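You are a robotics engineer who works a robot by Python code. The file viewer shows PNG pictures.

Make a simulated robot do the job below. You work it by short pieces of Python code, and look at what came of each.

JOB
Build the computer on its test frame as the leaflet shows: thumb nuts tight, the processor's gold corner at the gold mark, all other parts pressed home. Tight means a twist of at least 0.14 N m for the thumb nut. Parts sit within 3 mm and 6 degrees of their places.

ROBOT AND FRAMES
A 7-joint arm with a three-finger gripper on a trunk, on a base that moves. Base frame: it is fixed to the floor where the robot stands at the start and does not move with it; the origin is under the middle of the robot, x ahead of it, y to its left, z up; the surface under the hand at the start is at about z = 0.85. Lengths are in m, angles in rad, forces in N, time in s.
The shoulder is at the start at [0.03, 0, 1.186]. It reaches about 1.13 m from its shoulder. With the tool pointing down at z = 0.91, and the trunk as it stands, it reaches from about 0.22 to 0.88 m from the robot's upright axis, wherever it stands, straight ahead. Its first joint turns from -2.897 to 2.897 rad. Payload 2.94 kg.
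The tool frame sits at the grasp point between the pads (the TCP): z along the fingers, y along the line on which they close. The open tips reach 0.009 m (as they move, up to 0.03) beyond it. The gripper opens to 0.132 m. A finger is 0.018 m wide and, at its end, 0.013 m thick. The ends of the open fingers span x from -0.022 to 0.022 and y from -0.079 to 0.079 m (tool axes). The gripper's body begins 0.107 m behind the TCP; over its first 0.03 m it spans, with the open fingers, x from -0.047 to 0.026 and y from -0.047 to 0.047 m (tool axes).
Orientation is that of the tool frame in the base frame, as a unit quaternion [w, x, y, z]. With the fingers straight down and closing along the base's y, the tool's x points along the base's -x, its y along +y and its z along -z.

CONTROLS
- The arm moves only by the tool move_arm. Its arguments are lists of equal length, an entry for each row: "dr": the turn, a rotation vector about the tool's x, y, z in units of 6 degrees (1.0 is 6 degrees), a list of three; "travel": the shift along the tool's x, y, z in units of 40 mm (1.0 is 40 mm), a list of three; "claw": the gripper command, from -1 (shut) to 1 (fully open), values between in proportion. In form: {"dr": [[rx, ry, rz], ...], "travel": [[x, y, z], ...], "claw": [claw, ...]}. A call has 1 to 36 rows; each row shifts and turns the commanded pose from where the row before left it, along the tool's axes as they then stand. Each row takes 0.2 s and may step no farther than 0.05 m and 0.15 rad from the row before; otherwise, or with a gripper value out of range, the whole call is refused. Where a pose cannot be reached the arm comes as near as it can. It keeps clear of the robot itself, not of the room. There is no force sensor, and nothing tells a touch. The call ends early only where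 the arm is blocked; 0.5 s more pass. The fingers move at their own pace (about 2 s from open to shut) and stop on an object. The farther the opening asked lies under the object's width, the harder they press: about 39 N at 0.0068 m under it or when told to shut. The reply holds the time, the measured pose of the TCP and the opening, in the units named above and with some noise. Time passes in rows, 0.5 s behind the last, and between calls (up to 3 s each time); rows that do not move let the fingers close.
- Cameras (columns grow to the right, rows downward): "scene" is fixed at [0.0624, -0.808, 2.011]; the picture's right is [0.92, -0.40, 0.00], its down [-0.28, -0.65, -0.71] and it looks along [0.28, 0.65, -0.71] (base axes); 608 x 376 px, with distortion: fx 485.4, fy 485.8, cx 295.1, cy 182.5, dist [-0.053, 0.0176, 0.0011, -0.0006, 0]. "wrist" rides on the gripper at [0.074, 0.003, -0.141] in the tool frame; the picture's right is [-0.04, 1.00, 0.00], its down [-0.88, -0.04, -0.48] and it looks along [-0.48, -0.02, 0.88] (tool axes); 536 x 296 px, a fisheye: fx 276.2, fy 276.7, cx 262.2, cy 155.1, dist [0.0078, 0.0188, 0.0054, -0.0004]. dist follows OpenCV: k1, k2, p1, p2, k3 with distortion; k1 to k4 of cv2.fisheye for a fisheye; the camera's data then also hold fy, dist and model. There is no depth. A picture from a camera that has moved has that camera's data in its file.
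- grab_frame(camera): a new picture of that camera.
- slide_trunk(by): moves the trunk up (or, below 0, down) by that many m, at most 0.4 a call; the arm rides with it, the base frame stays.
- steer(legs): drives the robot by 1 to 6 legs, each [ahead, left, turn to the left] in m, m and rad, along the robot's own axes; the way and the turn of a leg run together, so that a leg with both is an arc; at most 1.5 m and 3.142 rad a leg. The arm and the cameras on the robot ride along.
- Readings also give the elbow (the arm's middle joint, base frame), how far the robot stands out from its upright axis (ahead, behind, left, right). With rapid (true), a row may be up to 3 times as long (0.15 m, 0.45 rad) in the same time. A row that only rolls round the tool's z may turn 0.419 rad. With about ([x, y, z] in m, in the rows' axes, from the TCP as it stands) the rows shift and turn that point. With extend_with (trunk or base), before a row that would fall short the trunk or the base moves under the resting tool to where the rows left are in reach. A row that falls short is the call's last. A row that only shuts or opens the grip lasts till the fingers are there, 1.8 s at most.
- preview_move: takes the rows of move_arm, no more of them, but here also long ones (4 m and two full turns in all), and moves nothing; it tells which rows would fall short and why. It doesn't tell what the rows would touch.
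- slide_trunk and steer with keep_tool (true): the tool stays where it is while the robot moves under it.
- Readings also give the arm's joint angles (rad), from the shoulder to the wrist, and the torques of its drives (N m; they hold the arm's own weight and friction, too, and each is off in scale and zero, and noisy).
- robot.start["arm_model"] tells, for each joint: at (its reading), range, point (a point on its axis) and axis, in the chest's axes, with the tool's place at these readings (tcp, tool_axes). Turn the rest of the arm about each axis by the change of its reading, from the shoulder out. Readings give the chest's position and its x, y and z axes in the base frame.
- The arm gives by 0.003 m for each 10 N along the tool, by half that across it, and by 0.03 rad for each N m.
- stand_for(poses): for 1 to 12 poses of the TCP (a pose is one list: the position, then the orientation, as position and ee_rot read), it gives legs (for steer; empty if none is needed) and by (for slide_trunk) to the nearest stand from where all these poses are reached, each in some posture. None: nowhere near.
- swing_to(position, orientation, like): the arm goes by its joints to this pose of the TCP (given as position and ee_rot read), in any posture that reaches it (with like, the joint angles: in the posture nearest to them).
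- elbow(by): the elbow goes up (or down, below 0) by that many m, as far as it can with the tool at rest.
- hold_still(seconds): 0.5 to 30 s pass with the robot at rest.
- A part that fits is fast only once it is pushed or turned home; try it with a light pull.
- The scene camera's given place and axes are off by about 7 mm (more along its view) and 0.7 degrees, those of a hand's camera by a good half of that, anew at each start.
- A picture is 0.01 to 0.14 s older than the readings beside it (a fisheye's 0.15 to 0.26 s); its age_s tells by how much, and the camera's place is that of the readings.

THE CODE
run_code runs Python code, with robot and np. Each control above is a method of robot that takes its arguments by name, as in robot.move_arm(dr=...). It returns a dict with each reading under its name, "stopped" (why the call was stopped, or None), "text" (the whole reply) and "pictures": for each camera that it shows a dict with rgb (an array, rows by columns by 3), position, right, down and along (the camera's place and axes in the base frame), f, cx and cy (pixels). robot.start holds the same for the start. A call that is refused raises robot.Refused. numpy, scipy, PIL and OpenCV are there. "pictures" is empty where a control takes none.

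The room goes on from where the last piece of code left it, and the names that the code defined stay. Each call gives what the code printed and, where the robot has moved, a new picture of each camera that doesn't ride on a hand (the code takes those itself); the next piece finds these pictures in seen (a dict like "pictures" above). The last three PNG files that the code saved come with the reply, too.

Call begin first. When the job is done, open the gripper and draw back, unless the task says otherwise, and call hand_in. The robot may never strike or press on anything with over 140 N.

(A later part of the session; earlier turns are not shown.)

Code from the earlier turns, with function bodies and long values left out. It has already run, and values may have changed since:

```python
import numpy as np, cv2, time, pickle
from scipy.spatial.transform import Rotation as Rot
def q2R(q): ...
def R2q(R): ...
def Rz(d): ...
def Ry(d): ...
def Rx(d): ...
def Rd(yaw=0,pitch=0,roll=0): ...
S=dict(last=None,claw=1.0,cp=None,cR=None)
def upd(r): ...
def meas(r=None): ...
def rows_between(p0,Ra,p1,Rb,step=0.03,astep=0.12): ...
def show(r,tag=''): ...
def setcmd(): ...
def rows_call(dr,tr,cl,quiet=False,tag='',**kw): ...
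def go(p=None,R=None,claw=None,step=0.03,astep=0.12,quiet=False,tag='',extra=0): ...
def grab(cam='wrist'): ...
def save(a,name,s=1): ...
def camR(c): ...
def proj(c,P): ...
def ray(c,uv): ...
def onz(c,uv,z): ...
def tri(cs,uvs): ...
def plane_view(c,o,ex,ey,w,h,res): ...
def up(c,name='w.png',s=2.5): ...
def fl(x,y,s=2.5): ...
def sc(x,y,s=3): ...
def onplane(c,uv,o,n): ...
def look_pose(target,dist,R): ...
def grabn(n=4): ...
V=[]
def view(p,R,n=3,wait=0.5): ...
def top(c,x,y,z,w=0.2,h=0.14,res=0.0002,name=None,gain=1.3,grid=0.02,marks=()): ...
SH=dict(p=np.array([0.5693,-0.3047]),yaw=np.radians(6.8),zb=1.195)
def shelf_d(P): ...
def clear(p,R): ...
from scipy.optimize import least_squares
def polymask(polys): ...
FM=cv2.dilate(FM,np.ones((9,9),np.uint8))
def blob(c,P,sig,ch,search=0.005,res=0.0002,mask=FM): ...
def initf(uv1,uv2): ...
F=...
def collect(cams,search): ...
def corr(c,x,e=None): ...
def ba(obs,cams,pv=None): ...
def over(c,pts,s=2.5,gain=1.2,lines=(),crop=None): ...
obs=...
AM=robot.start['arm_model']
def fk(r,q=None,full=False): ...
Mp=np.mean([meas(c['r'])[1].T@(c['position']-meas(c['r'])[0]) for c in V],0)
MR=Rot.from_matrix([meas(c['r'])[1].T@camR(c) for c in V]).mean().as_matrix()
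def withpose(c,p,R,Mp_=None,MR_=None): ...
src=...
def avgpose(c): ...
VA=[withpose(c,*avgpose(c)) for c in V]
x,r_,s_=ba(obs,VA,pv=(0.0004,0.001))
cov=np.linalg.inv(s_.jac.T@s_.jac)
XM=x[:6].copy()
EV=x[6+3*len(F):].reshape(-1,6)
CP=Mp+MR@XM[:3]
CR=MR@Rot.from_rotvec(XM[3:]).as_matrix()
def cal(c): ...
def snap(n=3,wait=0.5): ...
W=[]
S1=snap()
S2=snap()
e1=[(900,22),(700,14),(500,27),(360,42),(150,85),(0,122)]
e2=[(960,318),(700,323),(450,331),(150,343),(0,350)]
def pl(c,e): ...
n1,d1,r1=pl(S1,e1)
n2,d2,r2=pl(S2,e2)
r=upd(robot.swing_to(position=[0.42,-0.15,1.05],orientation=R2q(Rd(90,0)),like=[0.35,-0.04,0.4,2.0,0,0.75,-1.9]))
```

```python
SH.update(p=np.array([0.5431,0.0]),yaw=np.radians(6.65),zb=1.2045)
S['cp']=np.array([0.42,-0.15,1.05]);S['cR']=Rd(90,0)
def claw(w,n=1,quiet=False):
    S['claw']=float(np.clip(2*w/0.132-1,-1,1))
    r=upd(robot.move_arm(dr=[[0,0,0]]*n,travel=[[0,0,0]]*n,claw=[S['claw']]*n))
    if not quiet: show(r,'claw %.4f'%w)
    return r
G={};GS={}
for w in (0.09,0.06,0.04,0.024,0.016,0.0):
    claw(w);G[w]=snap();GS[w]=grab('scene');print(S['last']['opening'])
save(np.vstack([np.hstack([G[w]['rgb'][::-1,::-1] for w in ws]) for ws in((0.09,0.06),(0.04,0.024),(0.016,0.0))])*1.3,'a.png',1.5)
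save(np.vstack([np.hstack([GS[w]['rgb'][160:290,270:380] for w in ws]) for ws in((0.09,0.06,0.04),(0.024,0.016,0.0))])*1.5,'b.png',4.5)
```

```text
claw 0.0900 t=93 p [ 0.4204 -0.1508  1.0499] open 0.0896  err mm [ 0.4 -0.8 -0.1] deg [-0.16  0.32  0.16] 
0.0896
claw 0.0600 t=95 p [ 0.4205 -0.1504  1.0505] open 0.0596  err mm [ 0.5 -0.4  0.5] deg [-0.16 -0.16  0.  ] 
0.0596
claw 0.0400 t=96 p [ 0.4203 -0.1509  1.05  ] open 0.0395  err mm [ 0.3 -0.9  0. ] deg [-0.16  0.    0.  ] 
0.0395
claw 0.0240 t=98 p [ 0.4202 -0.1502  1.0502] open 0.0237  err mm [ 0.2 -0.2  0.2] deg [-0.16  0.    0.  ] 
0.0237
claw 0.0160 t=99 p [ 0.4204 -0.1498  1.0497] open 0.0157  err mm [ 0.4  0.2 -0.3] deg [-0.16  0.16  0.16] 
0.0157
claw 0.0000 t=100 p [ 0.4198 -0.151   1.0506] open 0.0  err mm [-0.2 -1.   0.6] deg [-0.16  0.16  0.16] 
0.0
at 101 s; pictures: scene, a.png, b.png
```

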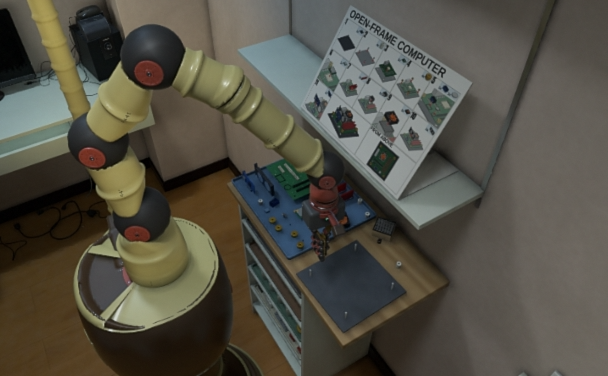

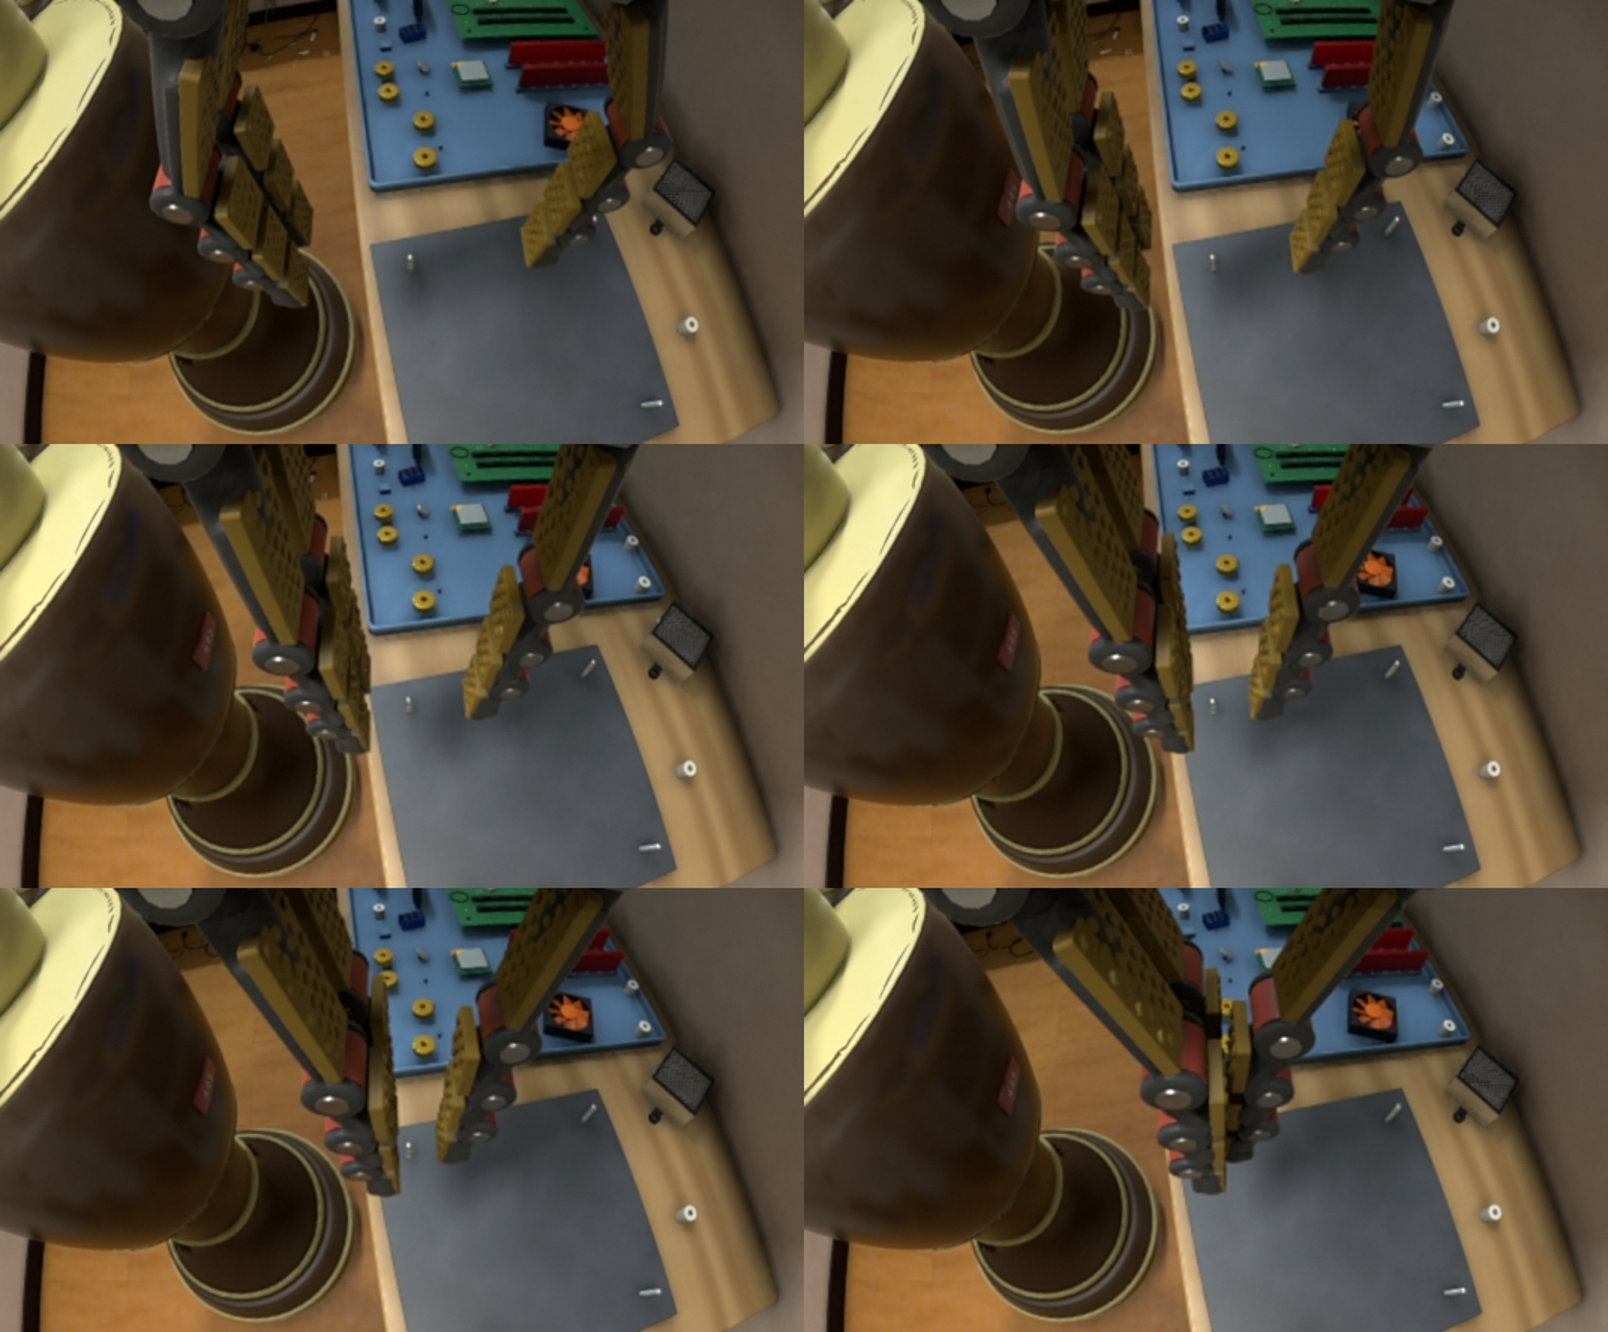

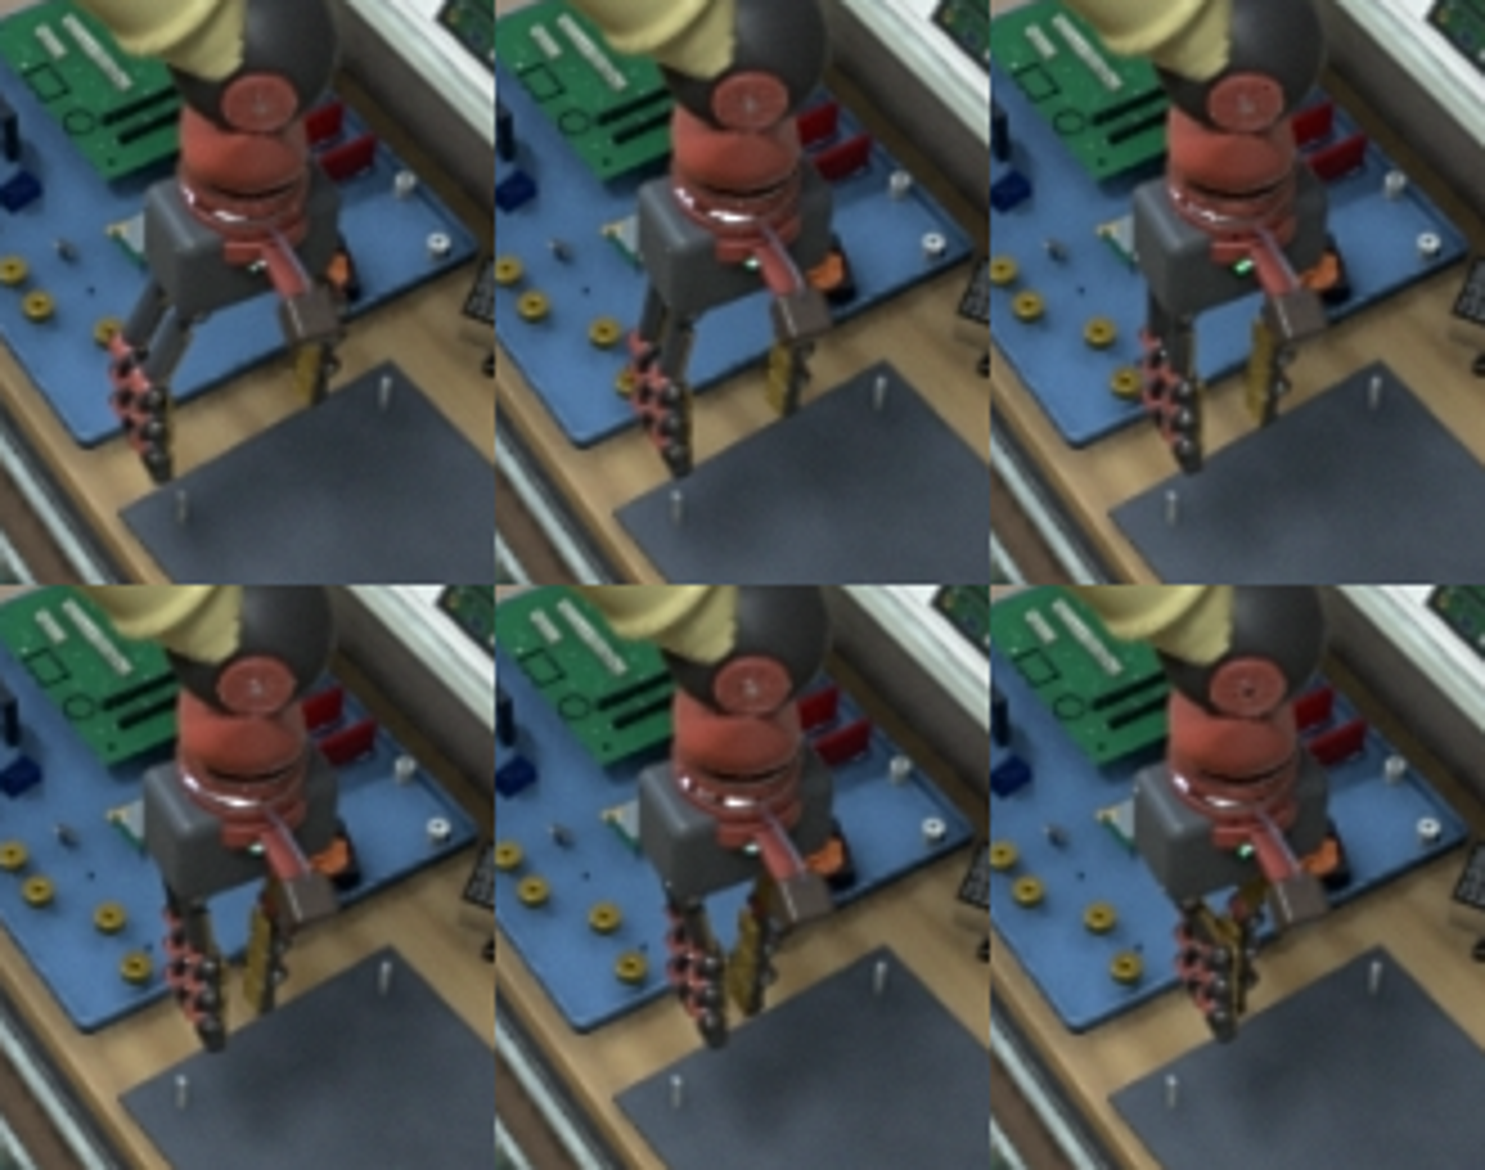

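```python
def toolcam(c):
    d=dict(c);d['position']=CP.copy();d['right'],d['down'],d['along']=CR.T;return d
G[0.132]=S2
def sideview(c,xp,w=0.1,h=0.06,zc=0.005,yc=0,res=0.0001,gain=1.8):
    a=np.clip(plane_view(toolcam(c),[xp,yc,zc],[0,-1,0],[0,0,1],w,h,res)*gain,0,255).astype(np.uint8).copy();H,W_=a.shape[:2]
    for z in np.arange(-0.05,0.08,0.01):
        v=int((H-1)/2+(z-zc)/res);cv2.line(a,(0,v),(W_,v),(0,255,255),1);cv2.putText(a,'%.0f'%(z*1e3),(2,v-2),0,0.4,(0,255,255),1)
    for y in np.arange(-0.1,0.1,0.01):
        u=int((W_-1)/2-(y-yc)/res);cv2.line(a,(u,0),(u,12),(0,255,255),1);cv2.putText(a,'%.0f'%(y*1e3),(u-8,24),0,0.4,(0,255,255),1)
    return a
save(np.vstack([np.hstack([sideview(G[w],0.022,0.07,0.05,0.015,w/2),sideview(G[w],0.009,0.07,0.05,0.015,-w/2)]) for w in (0.132,0.06)]),'a.png')
save(np.vstack([np.hstack([sideview(G[w],0.022,0.07,0.05,0.015,w/2),sideview(G[w],0.009,0.07,0.05,0.015,-w/2)]) for w in (0.024,0.016)]),'b.png')
```

```text
at 101 s; pictures: a.png, b.png
```

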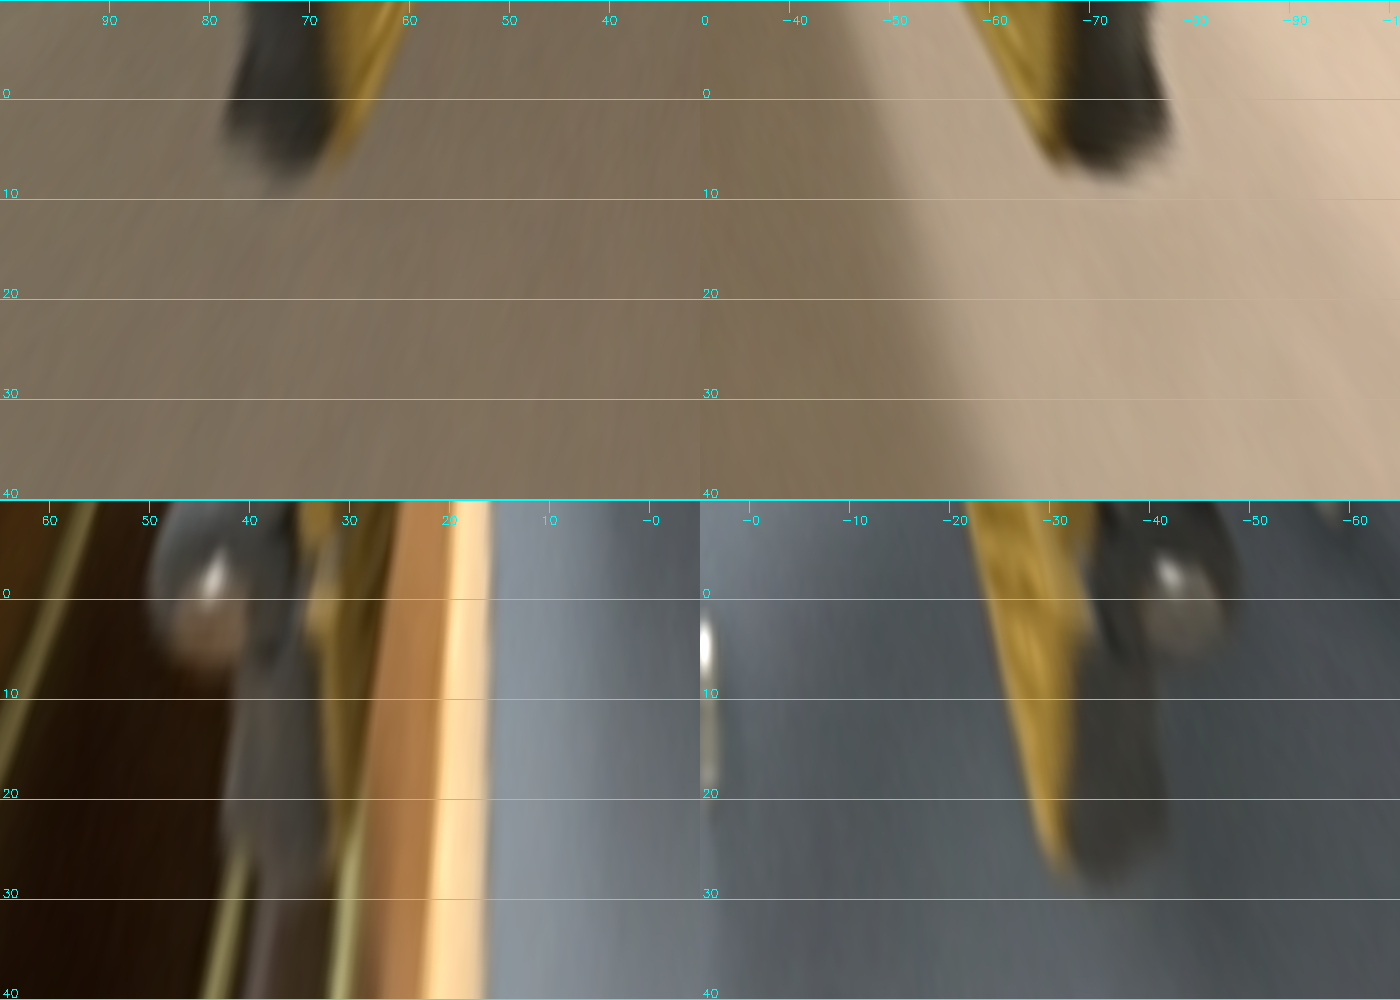

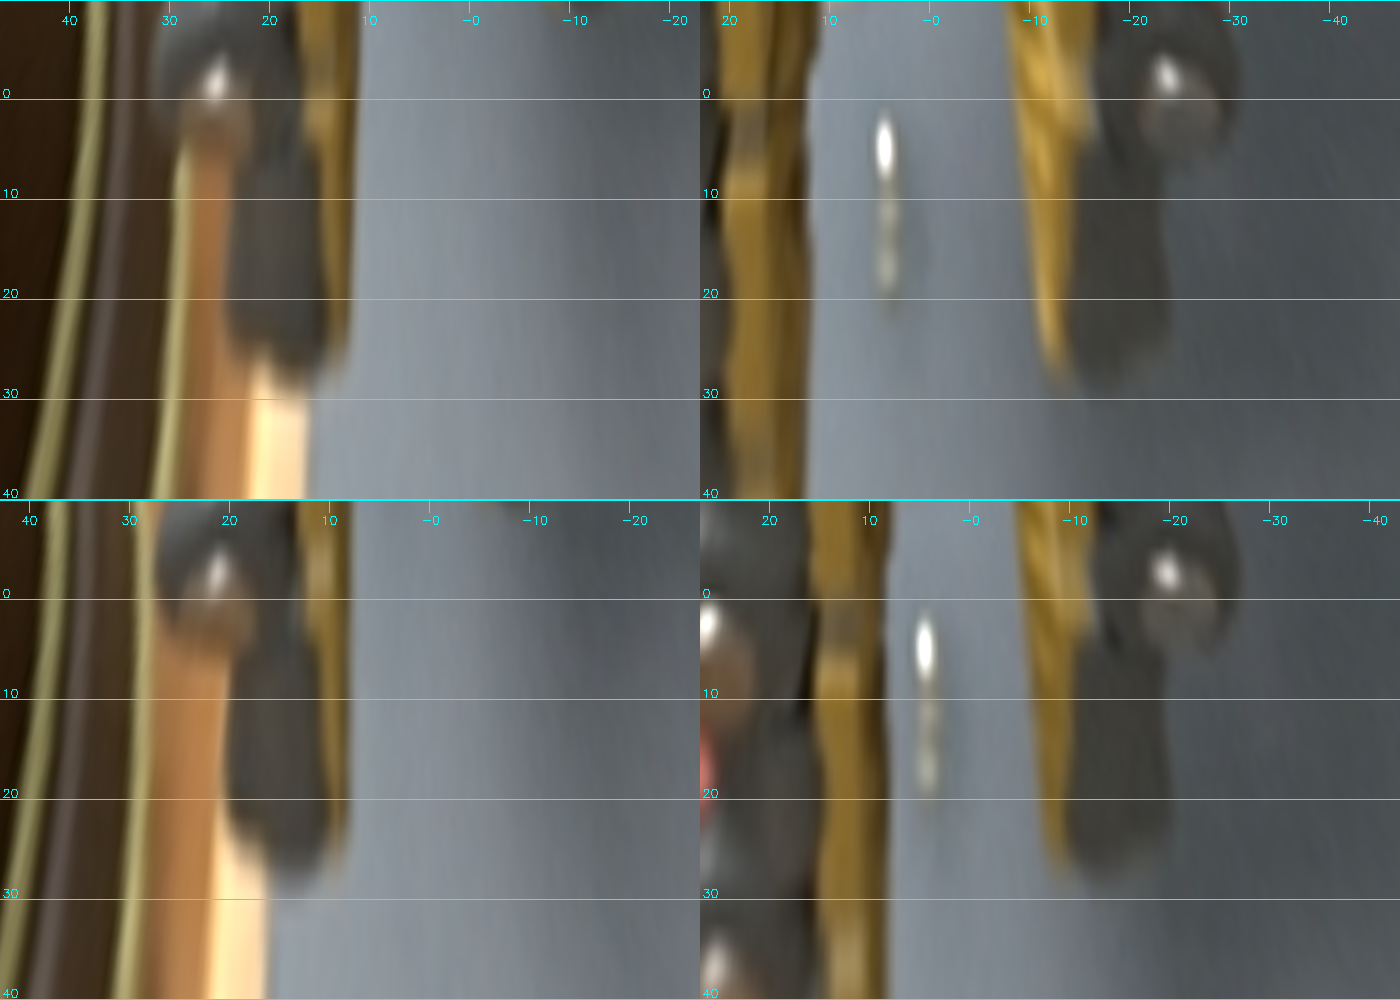

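```python
claw(0.10)
def lookat(T,yaw,pitch,dist=0.21,off=0.0):
    "camera looks at T; off>0 puts T below the fingers in the (upright) picture, in degrees"
    Rm=Rd(yaw,pitch); a=np.radians(off)
    d=CR@np.array([0,-np.sin(a),np.cos(a)])
    return np.array(T)-Rm@(CP+d*dist),Rm
def shot(T,yaw,pitch,dist=0.21,off=0.0,minc=0.02):
    p,Rm=lookat(T,yaw,pitch,dist,off); cl=clear(p,Rm)
    if cl<minc: print('too close to shelf',cl);return None
    go(p,Rm,quiet=True);c=snap();print(len(W)-1,'clear %.3f'%cl,p,S['last']['joint angles']);return c
ST={'NL':np.array([0.419,-0.096,0.87]),'NR':np.array([0.445,-0.259,0.87]),'FL':np.array([0.582,-0.069,0.87]),'FR':np.array([0.608,-0.232,0.87])}
SV={k:[] for k in ST}
for k,yw,pt in [('NL',60,5),('NL',0,5),('NL',-60,5),('NR',-60,5),('NR',0,5),('NR',60,5),('FR',45,25),('FR',-35,25),('FL',-35,25),('FL',45,25)]:
    c=shot(ST[k],yw,pt,0.22,3)
    if c is not None: SV[k].append(c)
def vview(c,P,w=0.03,h=0.06,res=0.0001,gain=1.5):
    d=np.array(P)-c['position'];d[2]=0;d/=np.linalg.norm(d);e=np.array([d[1],-d[0],0])
    return np.clip(plane_view(c,P,e,[0,0,-1],w,h,res)*gain,0,255).astype(np.uint8),e
def vgrid(a,P,res=0.0001):
    a=a.copy();H,W_=a.shape[:2]
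    for z in np.arange(0.83,0.96,0.005):
        v=int(round((H-1)/2-(z-P[2])/res));cv2.line(a,(0,v),(20,v),(0,255,255),1);cv2.putText(a,'%.0f'%(z*1e3),(22,v+4),0,0.4,(0,255,255),1)
    cv2.line(a,(W_//2,0),(W_//2,30),(0,255,255),1);cv2.line(a,(W_//2,H-30),(W_//2,H),(0,255,255),1);return a
ims=[vgrid(vview(c,ST[k])[0],ST[k]) for k in ST for c in SV[k]]
while len(ims)<10: ims.append(ims[0]*0)
save(np.vstack([np.hstack(ims[:5]),np.hstack(ims[5:])]),'a.png')
```

```text
claw 0.1000 t=102 p [ 0.4182 -0.1489  1.0509] open 0.1001  err mm [-1.8  1.1  0.9] deg [-0.08  0.08  0.08] 
8 clear 0.122 [ 0.4038 -0.1268  0.9309] [0.389, -0.063, 0.815, 1.937, 0.202, 0.445, -1.616]
9 clear 0.147 [ 0.3847 -0.0982  0.9309] [0.293, -0.084, 0.75, 2.098, 0.093, 0.295, -0.382]
10 clear 0.114 [ 0.4    -0.0674  0.9309] [0.136, -0.093, 0.791, 2.035, -0.187, 0.358, 1.084]
11 clear 0.107 [ 0.426  -0.2304  0.9309] [0.508, 0.058, 0.719, 1.859, -0.096, 0.431, 0.625]
12 clear 0.140 [ 0.4107 -0.2612  0.9309] [0.635, 0.065, 0.721, 1.847, 0.133, 0.438, -0.752]
13 clear 0.115 [ 0.4298 -0.2898  0.9309] [0.677, 0.148, 0.719, 1.689, 0.154, 0.604, -1.852]
14 clear 0.057 [ 0.5721 -0.271   0.9155] [0.651, 0.36, 0.716, 1.421, 0.696, 0.71, -1.986]
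15 clear 0.054 [ 0.5633 -0.2034  0.9155] [0.307, 0.335, 0.452, 1.962, 1.342, -0.126, -1.063]
16 clear 0.061 [ 0.5373 -0.0404  0.9155] [-0.063, 0.239, 0.51, 2.056, 1.51, -0.267, -0.88]
17 clear 0.064 [ 0.5461 -0.108   0.9155] [0.408, -0.131, 1.218, 1.401, 0.744, 0.62, -1.801]
at 130 s; pictures: scene, a.png
```

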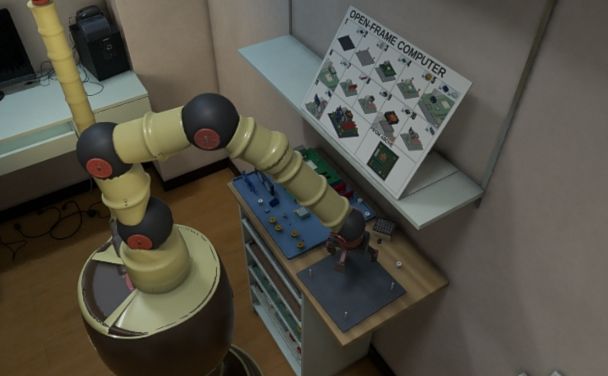

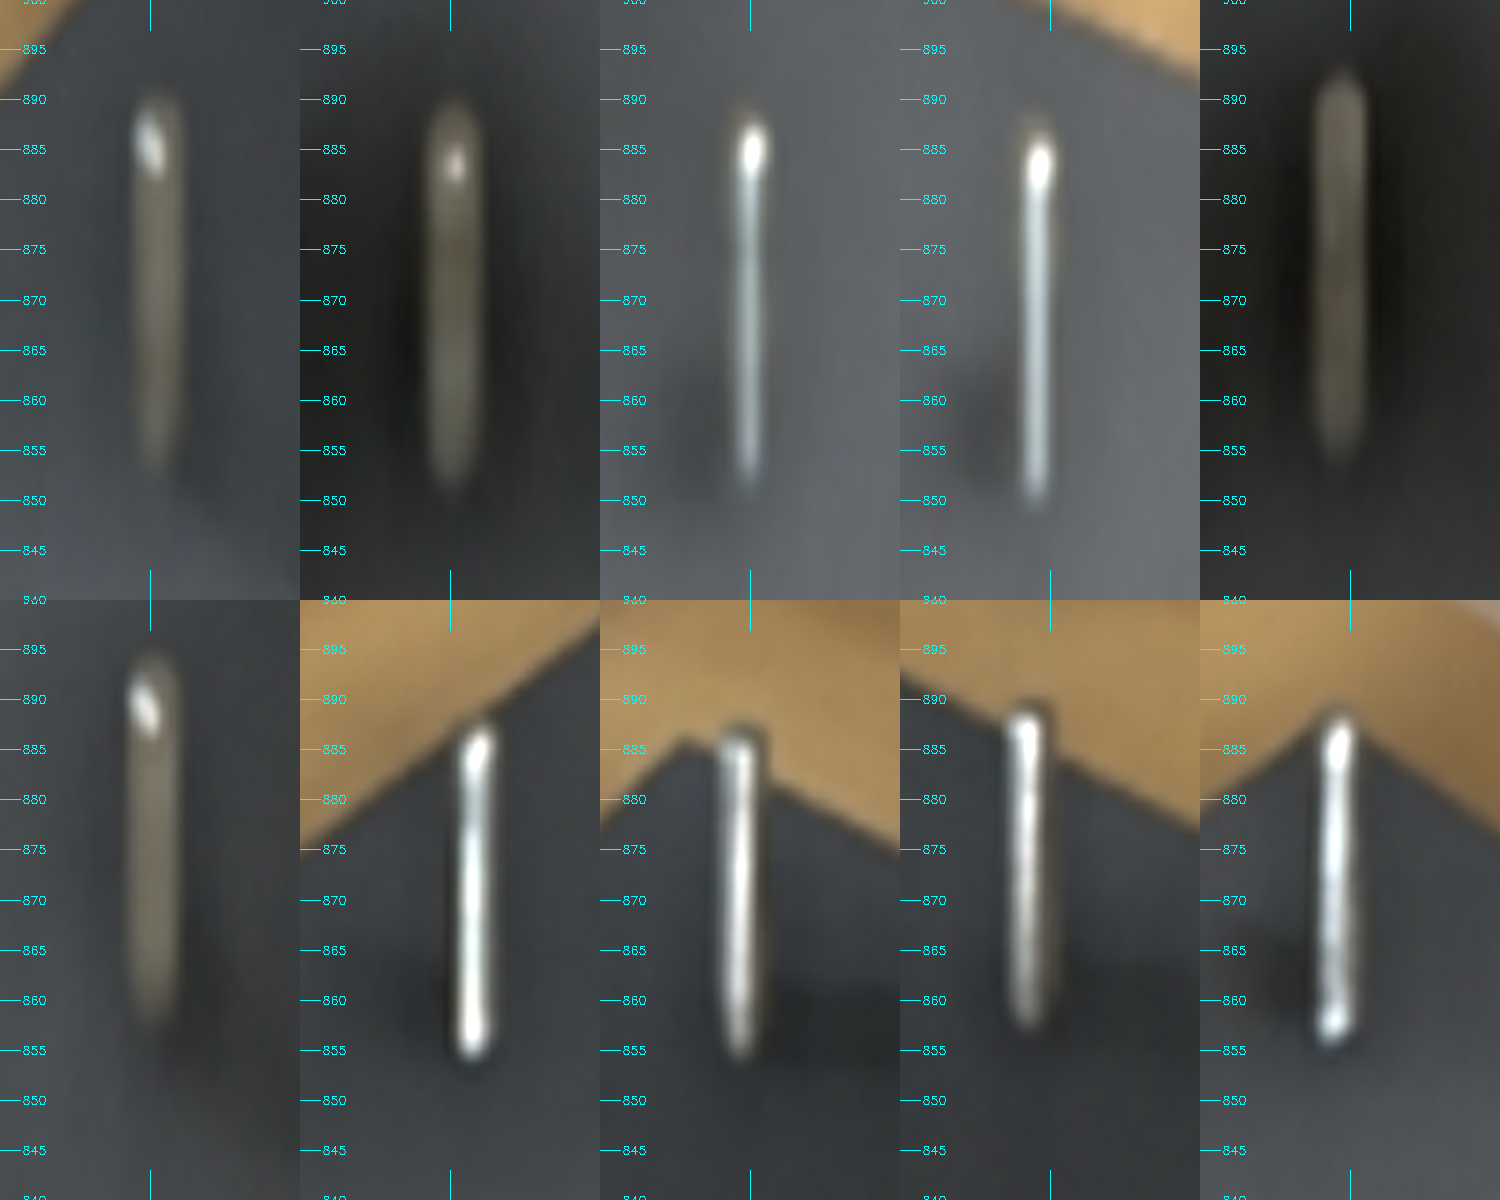

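```python
go(S['cp']+[-0.12,0,0.03],Rd(45,15))
go([0.42,-0.1,1.0],Rd(0,5))
offs={'NL':[.9,.6,.1],'NR':[-1.4,-1.0,.4],'FR':[2.2,-.7],'FL':[-1.8,-1.3]}
for k in ST:
    E=np.array([vview(c,ST[k])[1][:2] for c in SV[k]]);d=np.linalg.lstsq(E,np.array(offs[k])/1e3,rcond=None)[0]
    ST[k][:2]+=d;print(k,ST[k],(E@d*1e3-offs[k]).round(2))
for a,b in(('NL','NR'),('NL','FL'),('NR','FR'),('FL','FR')):
    d=ST[b]-ST[a];print(a,b,np.linalg.norm(d),np.degrees(np.arctan2(d[1],d[0])))
r=upd(robot.slide_trunk(by=-0.24,keep_tool=True));print(r['text'])
```

```text
t=132 p [ 0.4261 -0.1083  0.9471] open 0.1001  err mm [ 0.  -0.3  1.6] deg [-0.02 -0.17 -0.21] 
 t=134 p [ 0.4199 -0.0992  1.0023] open 0.1001  err mm [-0.1  0.8  2.3] deg [ 0.11 -0.04  0.  ] 
NL [ 0.4194 -0.0967  0.87  ] [-0.13  0.13 -0.13]
NR [ 0.4461 -0.258   0.87  ] [-0.  0. -0.]
FL [ 0.5823 -0.0669  0.87  ] [0. 0.]
FR [ 0.6103 -0.2328  0.87  ] [ 0. -0.]
NL NR 0.163466336860061 -80.62260192713865
NL FL 0.16552766595299842 10.373230253456391
NR FR 0.16615214904577194 8.72015662308804
FL FR 0.168250259722648 -80.40514930676981
time: 141.2
position: [0.4201, -0.101, 1.0013]
ee_rot: [0.044, 0.0, 0.999, 0.001]
opening: 0.1001
joint angles: [0.271, -0.522, 0.77, 1.742, 0.03, 1.065, -0.284]
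joint torques: [0.51, -10.55, -24.39, -13.0, 0.08, -0.18, 0.04]
elbow: [0.0161, 0.0061, 1.3993]
out of reach, approached as far as the arm can: row 1
trunk travel left (down, up): [-0.065, 0.475]
robot x, y, heading: [0.0044, 0.0011, 0.001]
stands out: [0.456, 0.27, 0.275, 0.27]
chest position: [0.0022, 0.0006, 1.0003]
chest axes: [[1.0, 0.0, -0.0021], [0.0, 1.0, -0.0005], [0.0021, 0.0005, 1.0]]
at 141 s; pictures: scene
```

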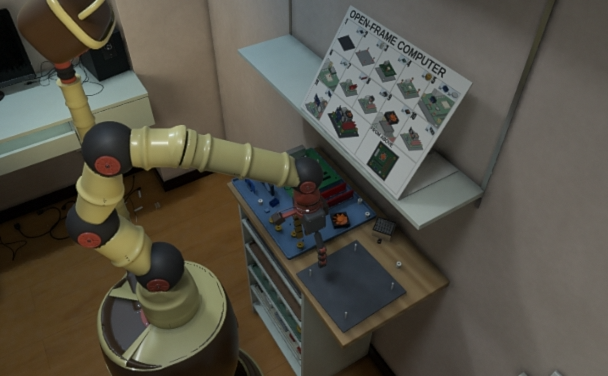

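```python
r=upd(robot.steer(legs=[[-0.12,0,0]],keep_tool=True));print(r['text'])
r=upd(robot.slide_trunk(by=-0.06,keep_tool=True));print(r['text'])
r=upd(robot.elbow(by=-0.2));print(r['text'])
```

```text
time: 144.3
position: [0.4204, -0.1007, 1.0009]
ee_rot: [0.043, 0.0, 0.999, 0.001]
opening: 0.1001
joint angles: [0.206, -0.216, 0.724, 1.464, 0.023, 1.082, -0.215]
joint torques: [0.79, -20.5, -28.11, -12.94, 0.14, -0.38, -0.07]
elbow: [0.0064, -0.0255, 1.3931]
trunk travel left (down, up): [-0.065, 0.475]
robot x, y, heading: [-0.119, 0.001, -0.002]
stands out: [0.577, 0.286, 0.275, 0.27]
chest position: [-0.1178, 0.001, 1.0016]
chest axes: [[1.0, 0.0, -0.0035], [0.0, 1.0, -0.0004], [0.0035, 0.0004, 1.0]]
time: 146.1
position: [0.419, -0.0987, 1.0031]
ee_rot: [0.044, 0.0, 0.999, 0.001]
opening: 0.1001
joint angles: [0.206, -0.23, 0.684, 1.393, 0.021, 1.208, -0.213]
joint torques: [0.73, -18.98, -27.85, -12.97, 0.13, -0.31, 0.01]
elbow: [-0.0071, -0.0163, 1.3479]
trunk travel left (down, up): [-0.005, 0.535]
robot x, y, heading: [-0.1188, 0.001, -0.002]
stands out: [0.576, 0.286, 0.274, 0.27]
chest position: [-0.1178, -0.0002, 0.9436]
chest axes: [[1.0, 0.0, -0.0033], [0.0, 1.0, -0.0003], [0.0033, 0.0003, 1.0]]
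time: 147.9
position: [0.419, -0.0987, 1.0028]
ee_rot: [0.044, 0.0, 0.999, 0.001]
opening: 0.1001
joint angles: [0.206, -0.6, 1.585, 0.529, 0.021, 1.539, -0.206]
joint torques: [0.58, -17.23, -33.62, -13.37, 0.06, -0.09, 0.08]
elbow: [-0.0097, -0.0136, 1.2077]
out of reach, approached as far as the arm can: row 1
trunk travel left (down, up): [-0.005, 0.535]
robot x, y, heading: [-0.1188, 0.001, -0.002]
stands out: [0.576, 0.286, 0.275, 0.27]
chest position: [-0.1173, -0.0001, 0.9333]
chest axes: [[1.0, 0.0, -0.003], [0.0, 1.0, -0.0004], [0.003, 0.0004, 1.0]]
at 148 s; pictures: scene
```

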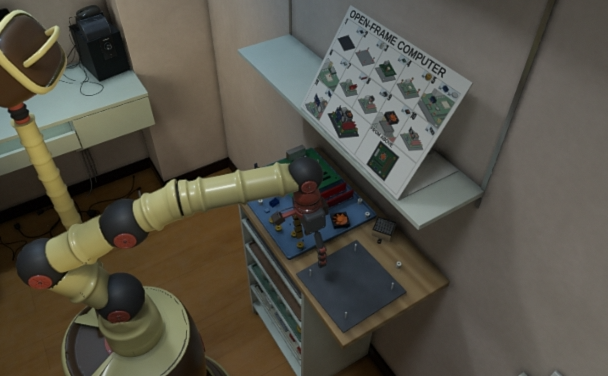

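```python
def tipz(w): return float(np.interp(w,[0,0.016,0.024,0.04,0.06,0.09,0.11,0.132],[0.027,0.0285,0.029,0.0297,0.0292,0.025,0.019,0.009]))
def lowest(p,Rm,w):
    return min((p+Rm@np.array([x,y,tipz(w)]))[2] for x,y in((.022,w/2+.013),(-.022,w/2+.013),(.022,w/2),(-.022,w/2),(.009,-w/2-.013),(-.009,-w/2-.013)))
def armclear(r=None):
    r=r or S['last'];p,Rm=meas(r);w=p-Rm[:,2]*0.268;e=np.array(r['elbow'])
    return min(shelf_d(w+(e-w)*t)-rad for t,rad in zip(np.linspace(0,1,21),[0.04]*7+[0.045]*4+[0.052]*9+[0.056]))
def status(r=None):
    r=r or S['last'];print('  q',r['joint angles'],'elbow',r['elbow'],'chest z',r['chest position'][2],'shelf clear %.3f'%armclear(r))
def sync():
    c=snap(1);S['cp'],S['cR']=c['tp'].copy(),c['tR'].copy()
def shot(T,yaw,pitch,dist=0.22,off=0.0,minc=0.02,zmin=0.905):
    p,Rm=lookat(T,yaw,pitch,dist,off); cl=clear(p,Rm); lo=lowest(p,Rm,S['last']['opening'])
    if cl<minc or lo<zmin: print('refused: shelf %.3f low %.3f'%(cl,lo));return None
    go(p,Rm,quiet=True);c=snap();print(len(W)-1,'low %.3f'%lo,p,'err',((c['tp']-p)*1e3).round(1));status();return c
def regi(c,search=0.004,mask=FM,keys=None):
    out=[]
    for k,(P,sig,ch) in F.items():
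        if keys and k not in keys: continue
        b=blob(c,P,sig,ch,search,mask=mask)
        if b is not None and b[1]>3: out.append((k,((onz(c,b[0],P[2])-P)[:2]*1e3).round(1).tolist()))
    print(out)
claw(0.132);sync()
c=shot([0.43,0.08,0.86],0,0,0.24);regi(c);up(c,'a.png')
c=shot([0.43,0.14,0.86],80,0,0.24);regi(c);up(c,'b.png')
c=shot([0.43,0.14,0.86],-70,0,0.24);regi(c);up(c,'c.png')
```

```text
claw 0.1320 t=150 p [ 0.4197 -0.1003  1.002 ] open 0.1317  err mm [-0.3 -0.3  2. ] deg [ 0.11 -0.04  0.  ] 
19 low 0.927 [0.3814 0.0786 0.936 ] err [-0.1  0.8  2.9]
  q [-0.166, -0.696, 1.632, 0.791, -0.002, 1.414, 0.168] elbow [-0.0312, 0.0101, 1.2318] chest z 0.9605 shelf clear 0.111
[('n1', [-0.6, -0.1]), ('n2', [-0.6, -0.1]), ('n3', [-0.6, 0.1]), ('n4', [-0.6, 0.0]), ('h1', [-1.0, 0.1])]
20 low 0.927 [0.4229 0.0919 0.936 ] err [1.7 0.9 2.8]
  q [-0.178, -0.494, 1.508, 0.735, 0.0, 1.395, -1.216] elbow [0.0088, 0.0192, 1.2408] chest z 0.9611 shelf clear 0.067
[('n1', [0.3, 0.1]), ('n2', [0.2, 0.1]), ('n3', [-0.1, -0.2]), ('s1', [0.4, 0.2]), ('s2', [0.1, -0.3]), ('s3', [-0.0, -0.2]), ('h1', [0.4, 0.1])]
21 low 0.927 [0.4121 0.1852 0.936 ] err [ 0.5  1.1 -0.6]
  q [-0.351, -0.41, 1.386, 0.806, 0.003, 1.358, 1.571] elbow [0.0209, 0.0388, 1.2527] chest z 0.955 shelf clear 0.068
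[('n1', [-0.1, 1.1]), ('n2', [-0.2, 1.2]), ('n3', [-0.4, 1.5]), ('n4', [-0.3, 1.3]), ('s1', [-0.2, 0.9]), ('gm', [-1.1, 0.4])]
at 162 s; pictures: scene, a.png, b.png, c.png
```

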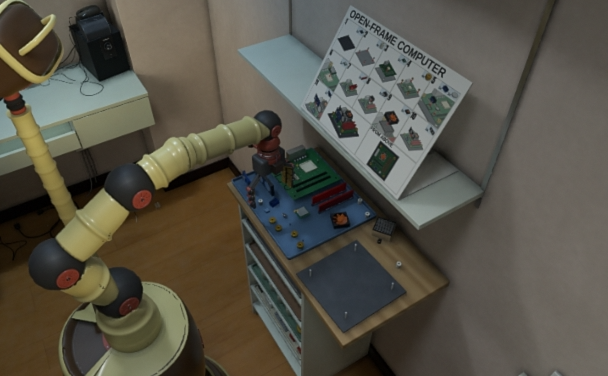

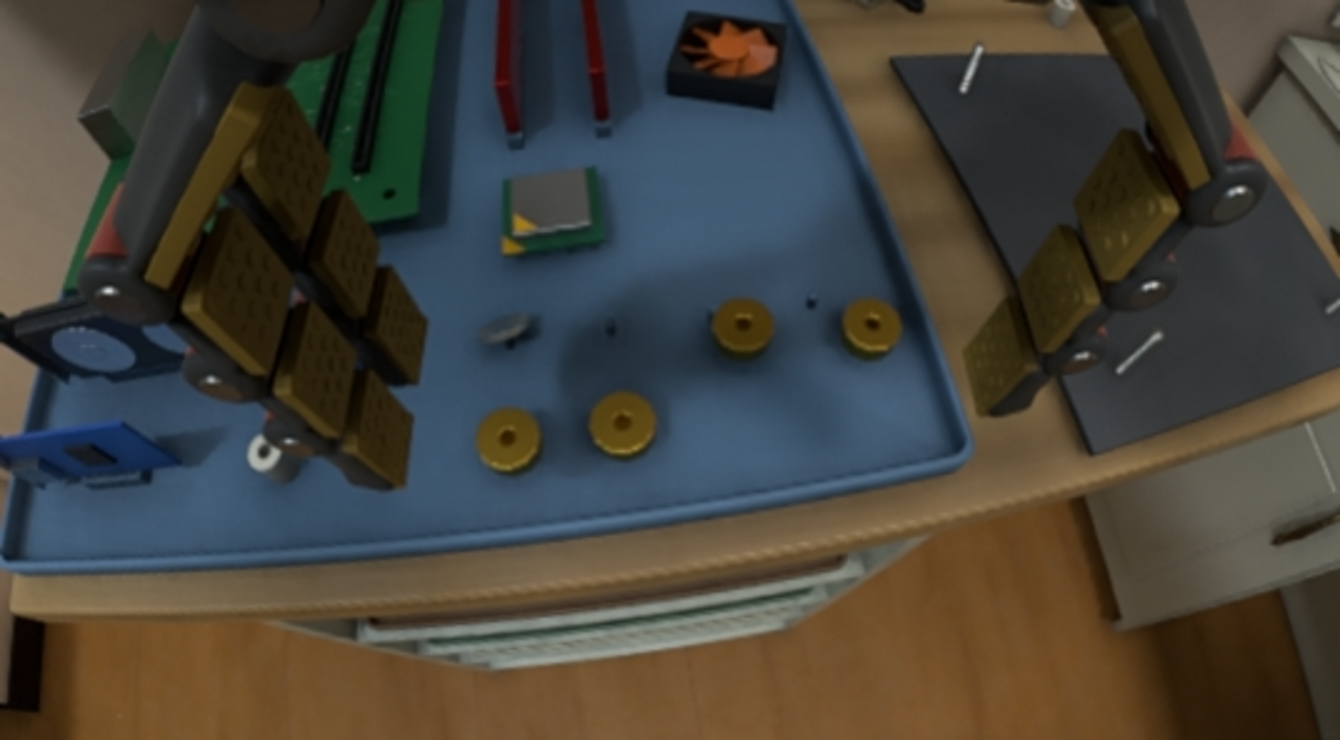

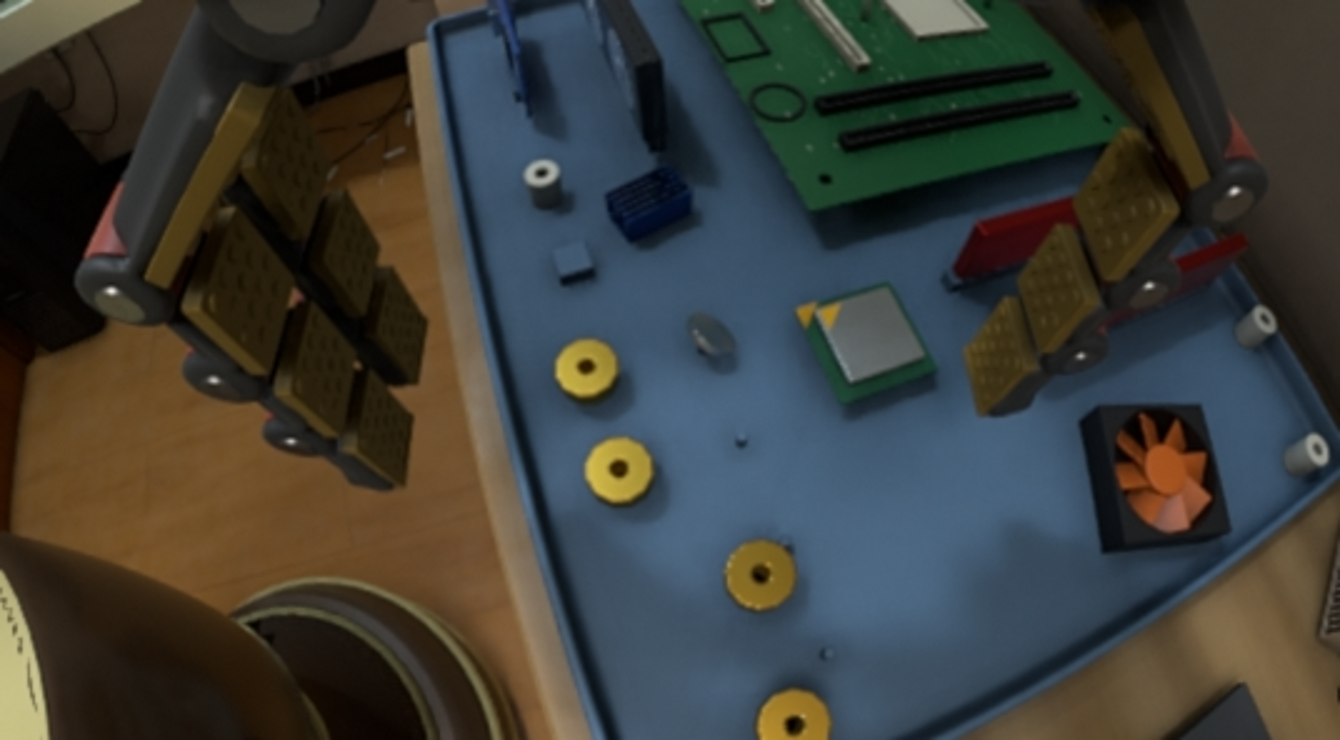

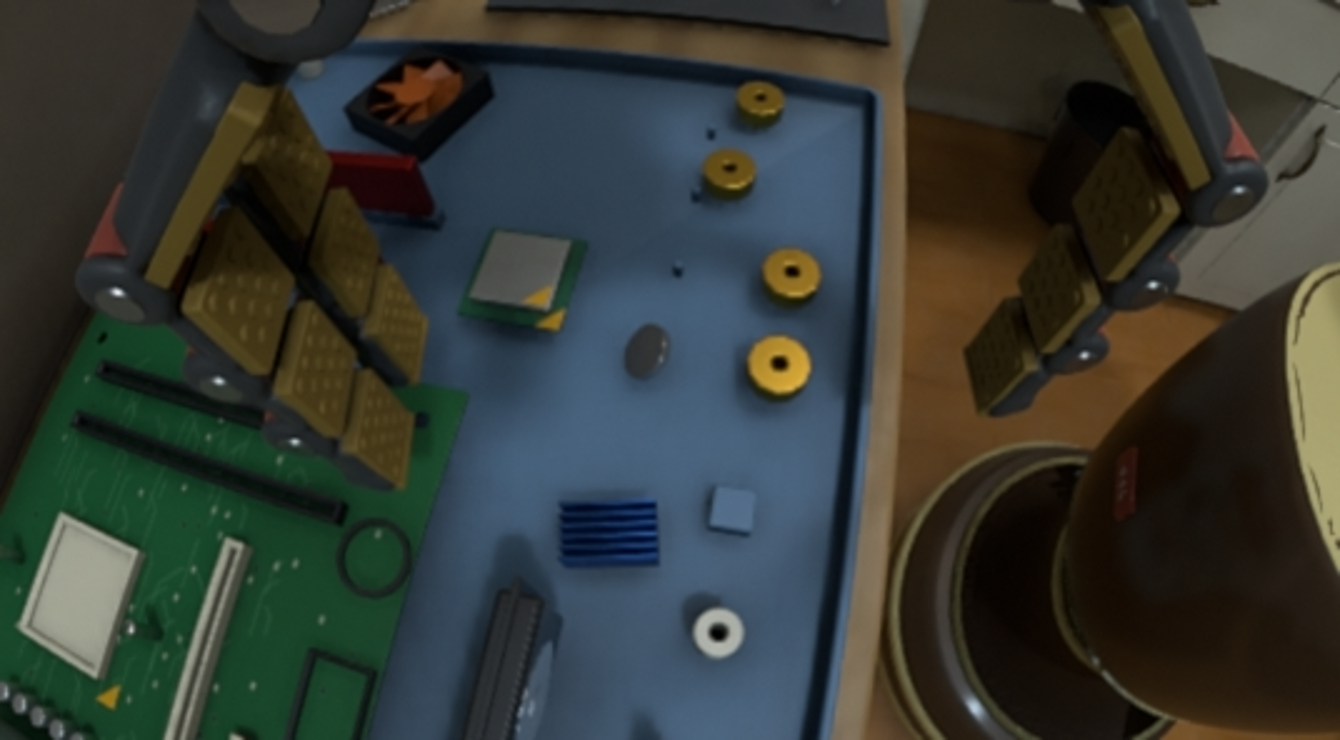

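```python
def pnp(c,keys=None,search=0.004,mask=FM,prior=(0.002,0.002)):
    ob=[]
    for k,(P,sig,ch) in F.items():
        if keys and k not in keys: continue
        b=blob(c,P,sig,ch,search,mask=mask)
        if b is not None and b[1]>3: ob.append((P,b[0]))
    Ps=np.array([o_[0] for o_ in ob]);uv=np.array([o_[1] for o_ in ob])
    def mk(x):
        Rm=Rot.from_rotvec(x[3:]).as_matrix()@c['tR'];d=withpose(c,c['tp']+x[:3],Rm,CP,CR);d['tp']=c['tp']+x[:3];d['tR']=Rm;return d
    s=least_squares(lambda x:np.r_[((proj(mk(x),Ps)-uv)/0.1).ravel(),x[:3]/prior[0],x[3:]/prior[1]],np.zeros(6),x_scale=1e-3)
    return mk(s.x),len(ob),s.fun[:-6].std()*0.1
p0=S['cp'].copy()
for d in [(0,0,0),(0,0,0),(.5,0,0),(1,0,0),(1.5,0,0),(1,0,0),(0,0,0),(0,1,0),(0,0,0),(0,0,-1),(0,0,-2),(0,0,0),(0,0,20),(0,0,0),(-30,0,0),(0,0,0),(0,-30,0),(0,0,0)]:
    go(p0+np.array(d)/1e3,quiet=True);c=snap(2);v,n_,e=pnp(c,keys=('n1','n2','n3','n4','s1'))
    print(d,'read',((c['tp']-S['cp'])*1e3).round(1),'vis',((v['tp']-S['cp'])*1e3).round(2),n_,round(e,2),c['r']['chest position'],c['r']['elbow'][2])
```

```text
(0, 0, 0) read [ 0.5  1.1 -0.6] vis [ 0.55  0.47 -0.48] 5 0.03 [-0.1163, 0.0025, 0.955] 1.2527
(0, 0, 0) read [ 0.5  1.1 -0.6] vis [ 0.56  0.48 -0.51] 5 0.04 [-0.1163, 0.0025, 0.955] 1.2527
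(0.5, 0, 0) read [ 0.5  0.7 -0.1] vis [ 0.68  0.5  -0.09] 5 0.07 [-0.1163, 0.0025, 0.955] 1.2531
(1, 0, 0) read [ 1.1  0.8 -0.5] vis [0.74 0.63 0.12] 5 0.07 [-0.1163, 0.0025, 0.955] 1.2531
(1.5, 0, 0) read [0.7 0.5 1.4] vis [0.89 0.71 0.36] 5 0.03 [-0.1163, 0.0025, 0.955] 1.2542
(1, 0, 0) read [1.2 0.5 1.3] vis [1.39 0.7  0.33] 5 0.03 [-0.1163, 0.0025, 0.955] 1.2542
(0, 0, 0) read [1.4 0.9 0.4] vis [ 1.4   0.54 -0.3 ] 5 0.06 [-0.1163, 0.0025, 0.955] 1.2529
(0, 1, 0) read [1.1 0.4 0.7] vis [ 1.1   0.08 -0.02] 5 0.04 [-0.1163, 0.0025, 0.955] 1.2529
(0, 0, 0) read [1.9 0.2 0.8] vis [1.31 0.25 0.14] 5 0.03 [-0.1163, 0.0025, 0.955] 1.2529
(0, 0, -1) read [1.7 0.6 0.2] vis [1.97 0.28 0.6 ] 5 0.07 [-0.1163, 0.0025, 0.955] 1.2529
(0, 0, -2) read [2.  0.9 0.2] vis [1.61 0.36 0.29] 5 0.05 [-0.1162, 0.0025, 0.955] 1.2529
(0, 0, 0) read [ 2.1  0.7 -0.4] vis [ 1.38  0.77 -0.49] 5 0.05 [-0.1163, 0.0025, 0.955] 1.2529
(0, 0, 20) read [1.8 0.7 0.8] vis [1.39 0.35 0.39] 5 0.06 [-0.1177, 0.0018, 0.9503] 1.253
(0, 0, 0) read [ 1.3  0.9 -0.7] vis [1.63 1.08 0.01] 5 0.03 [-0.1168, 0.0023, 0.9427] 1.2413
(-30, 0, 0) read [1.7 1.5 0.7] vis [1.51 1.09 0.3 ] 5 0.05 [-0.1162, 0.0008, 0.9415] 1.246
(0, 0, 0) read [1.5 1.2 0.8] vis [1.52 0.96 0.74] 5 0.06 [-0.1165, 0.0021, 0.942] 1.2445
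(0, -30, 0) read [1.5 0.2 0.8] vis [1.67 0.36 0.77] 4 0.04 [-0.1157, 0.0014, 0.9362] 1.2454
(0, 0, 0) read [1.7 0.9 0.7] vis [1.23 0.67 0.36] 5 0.05 [-0.1156, 0.0016, 0.9362] 1.2422
at 181 s; pictures: scene
```

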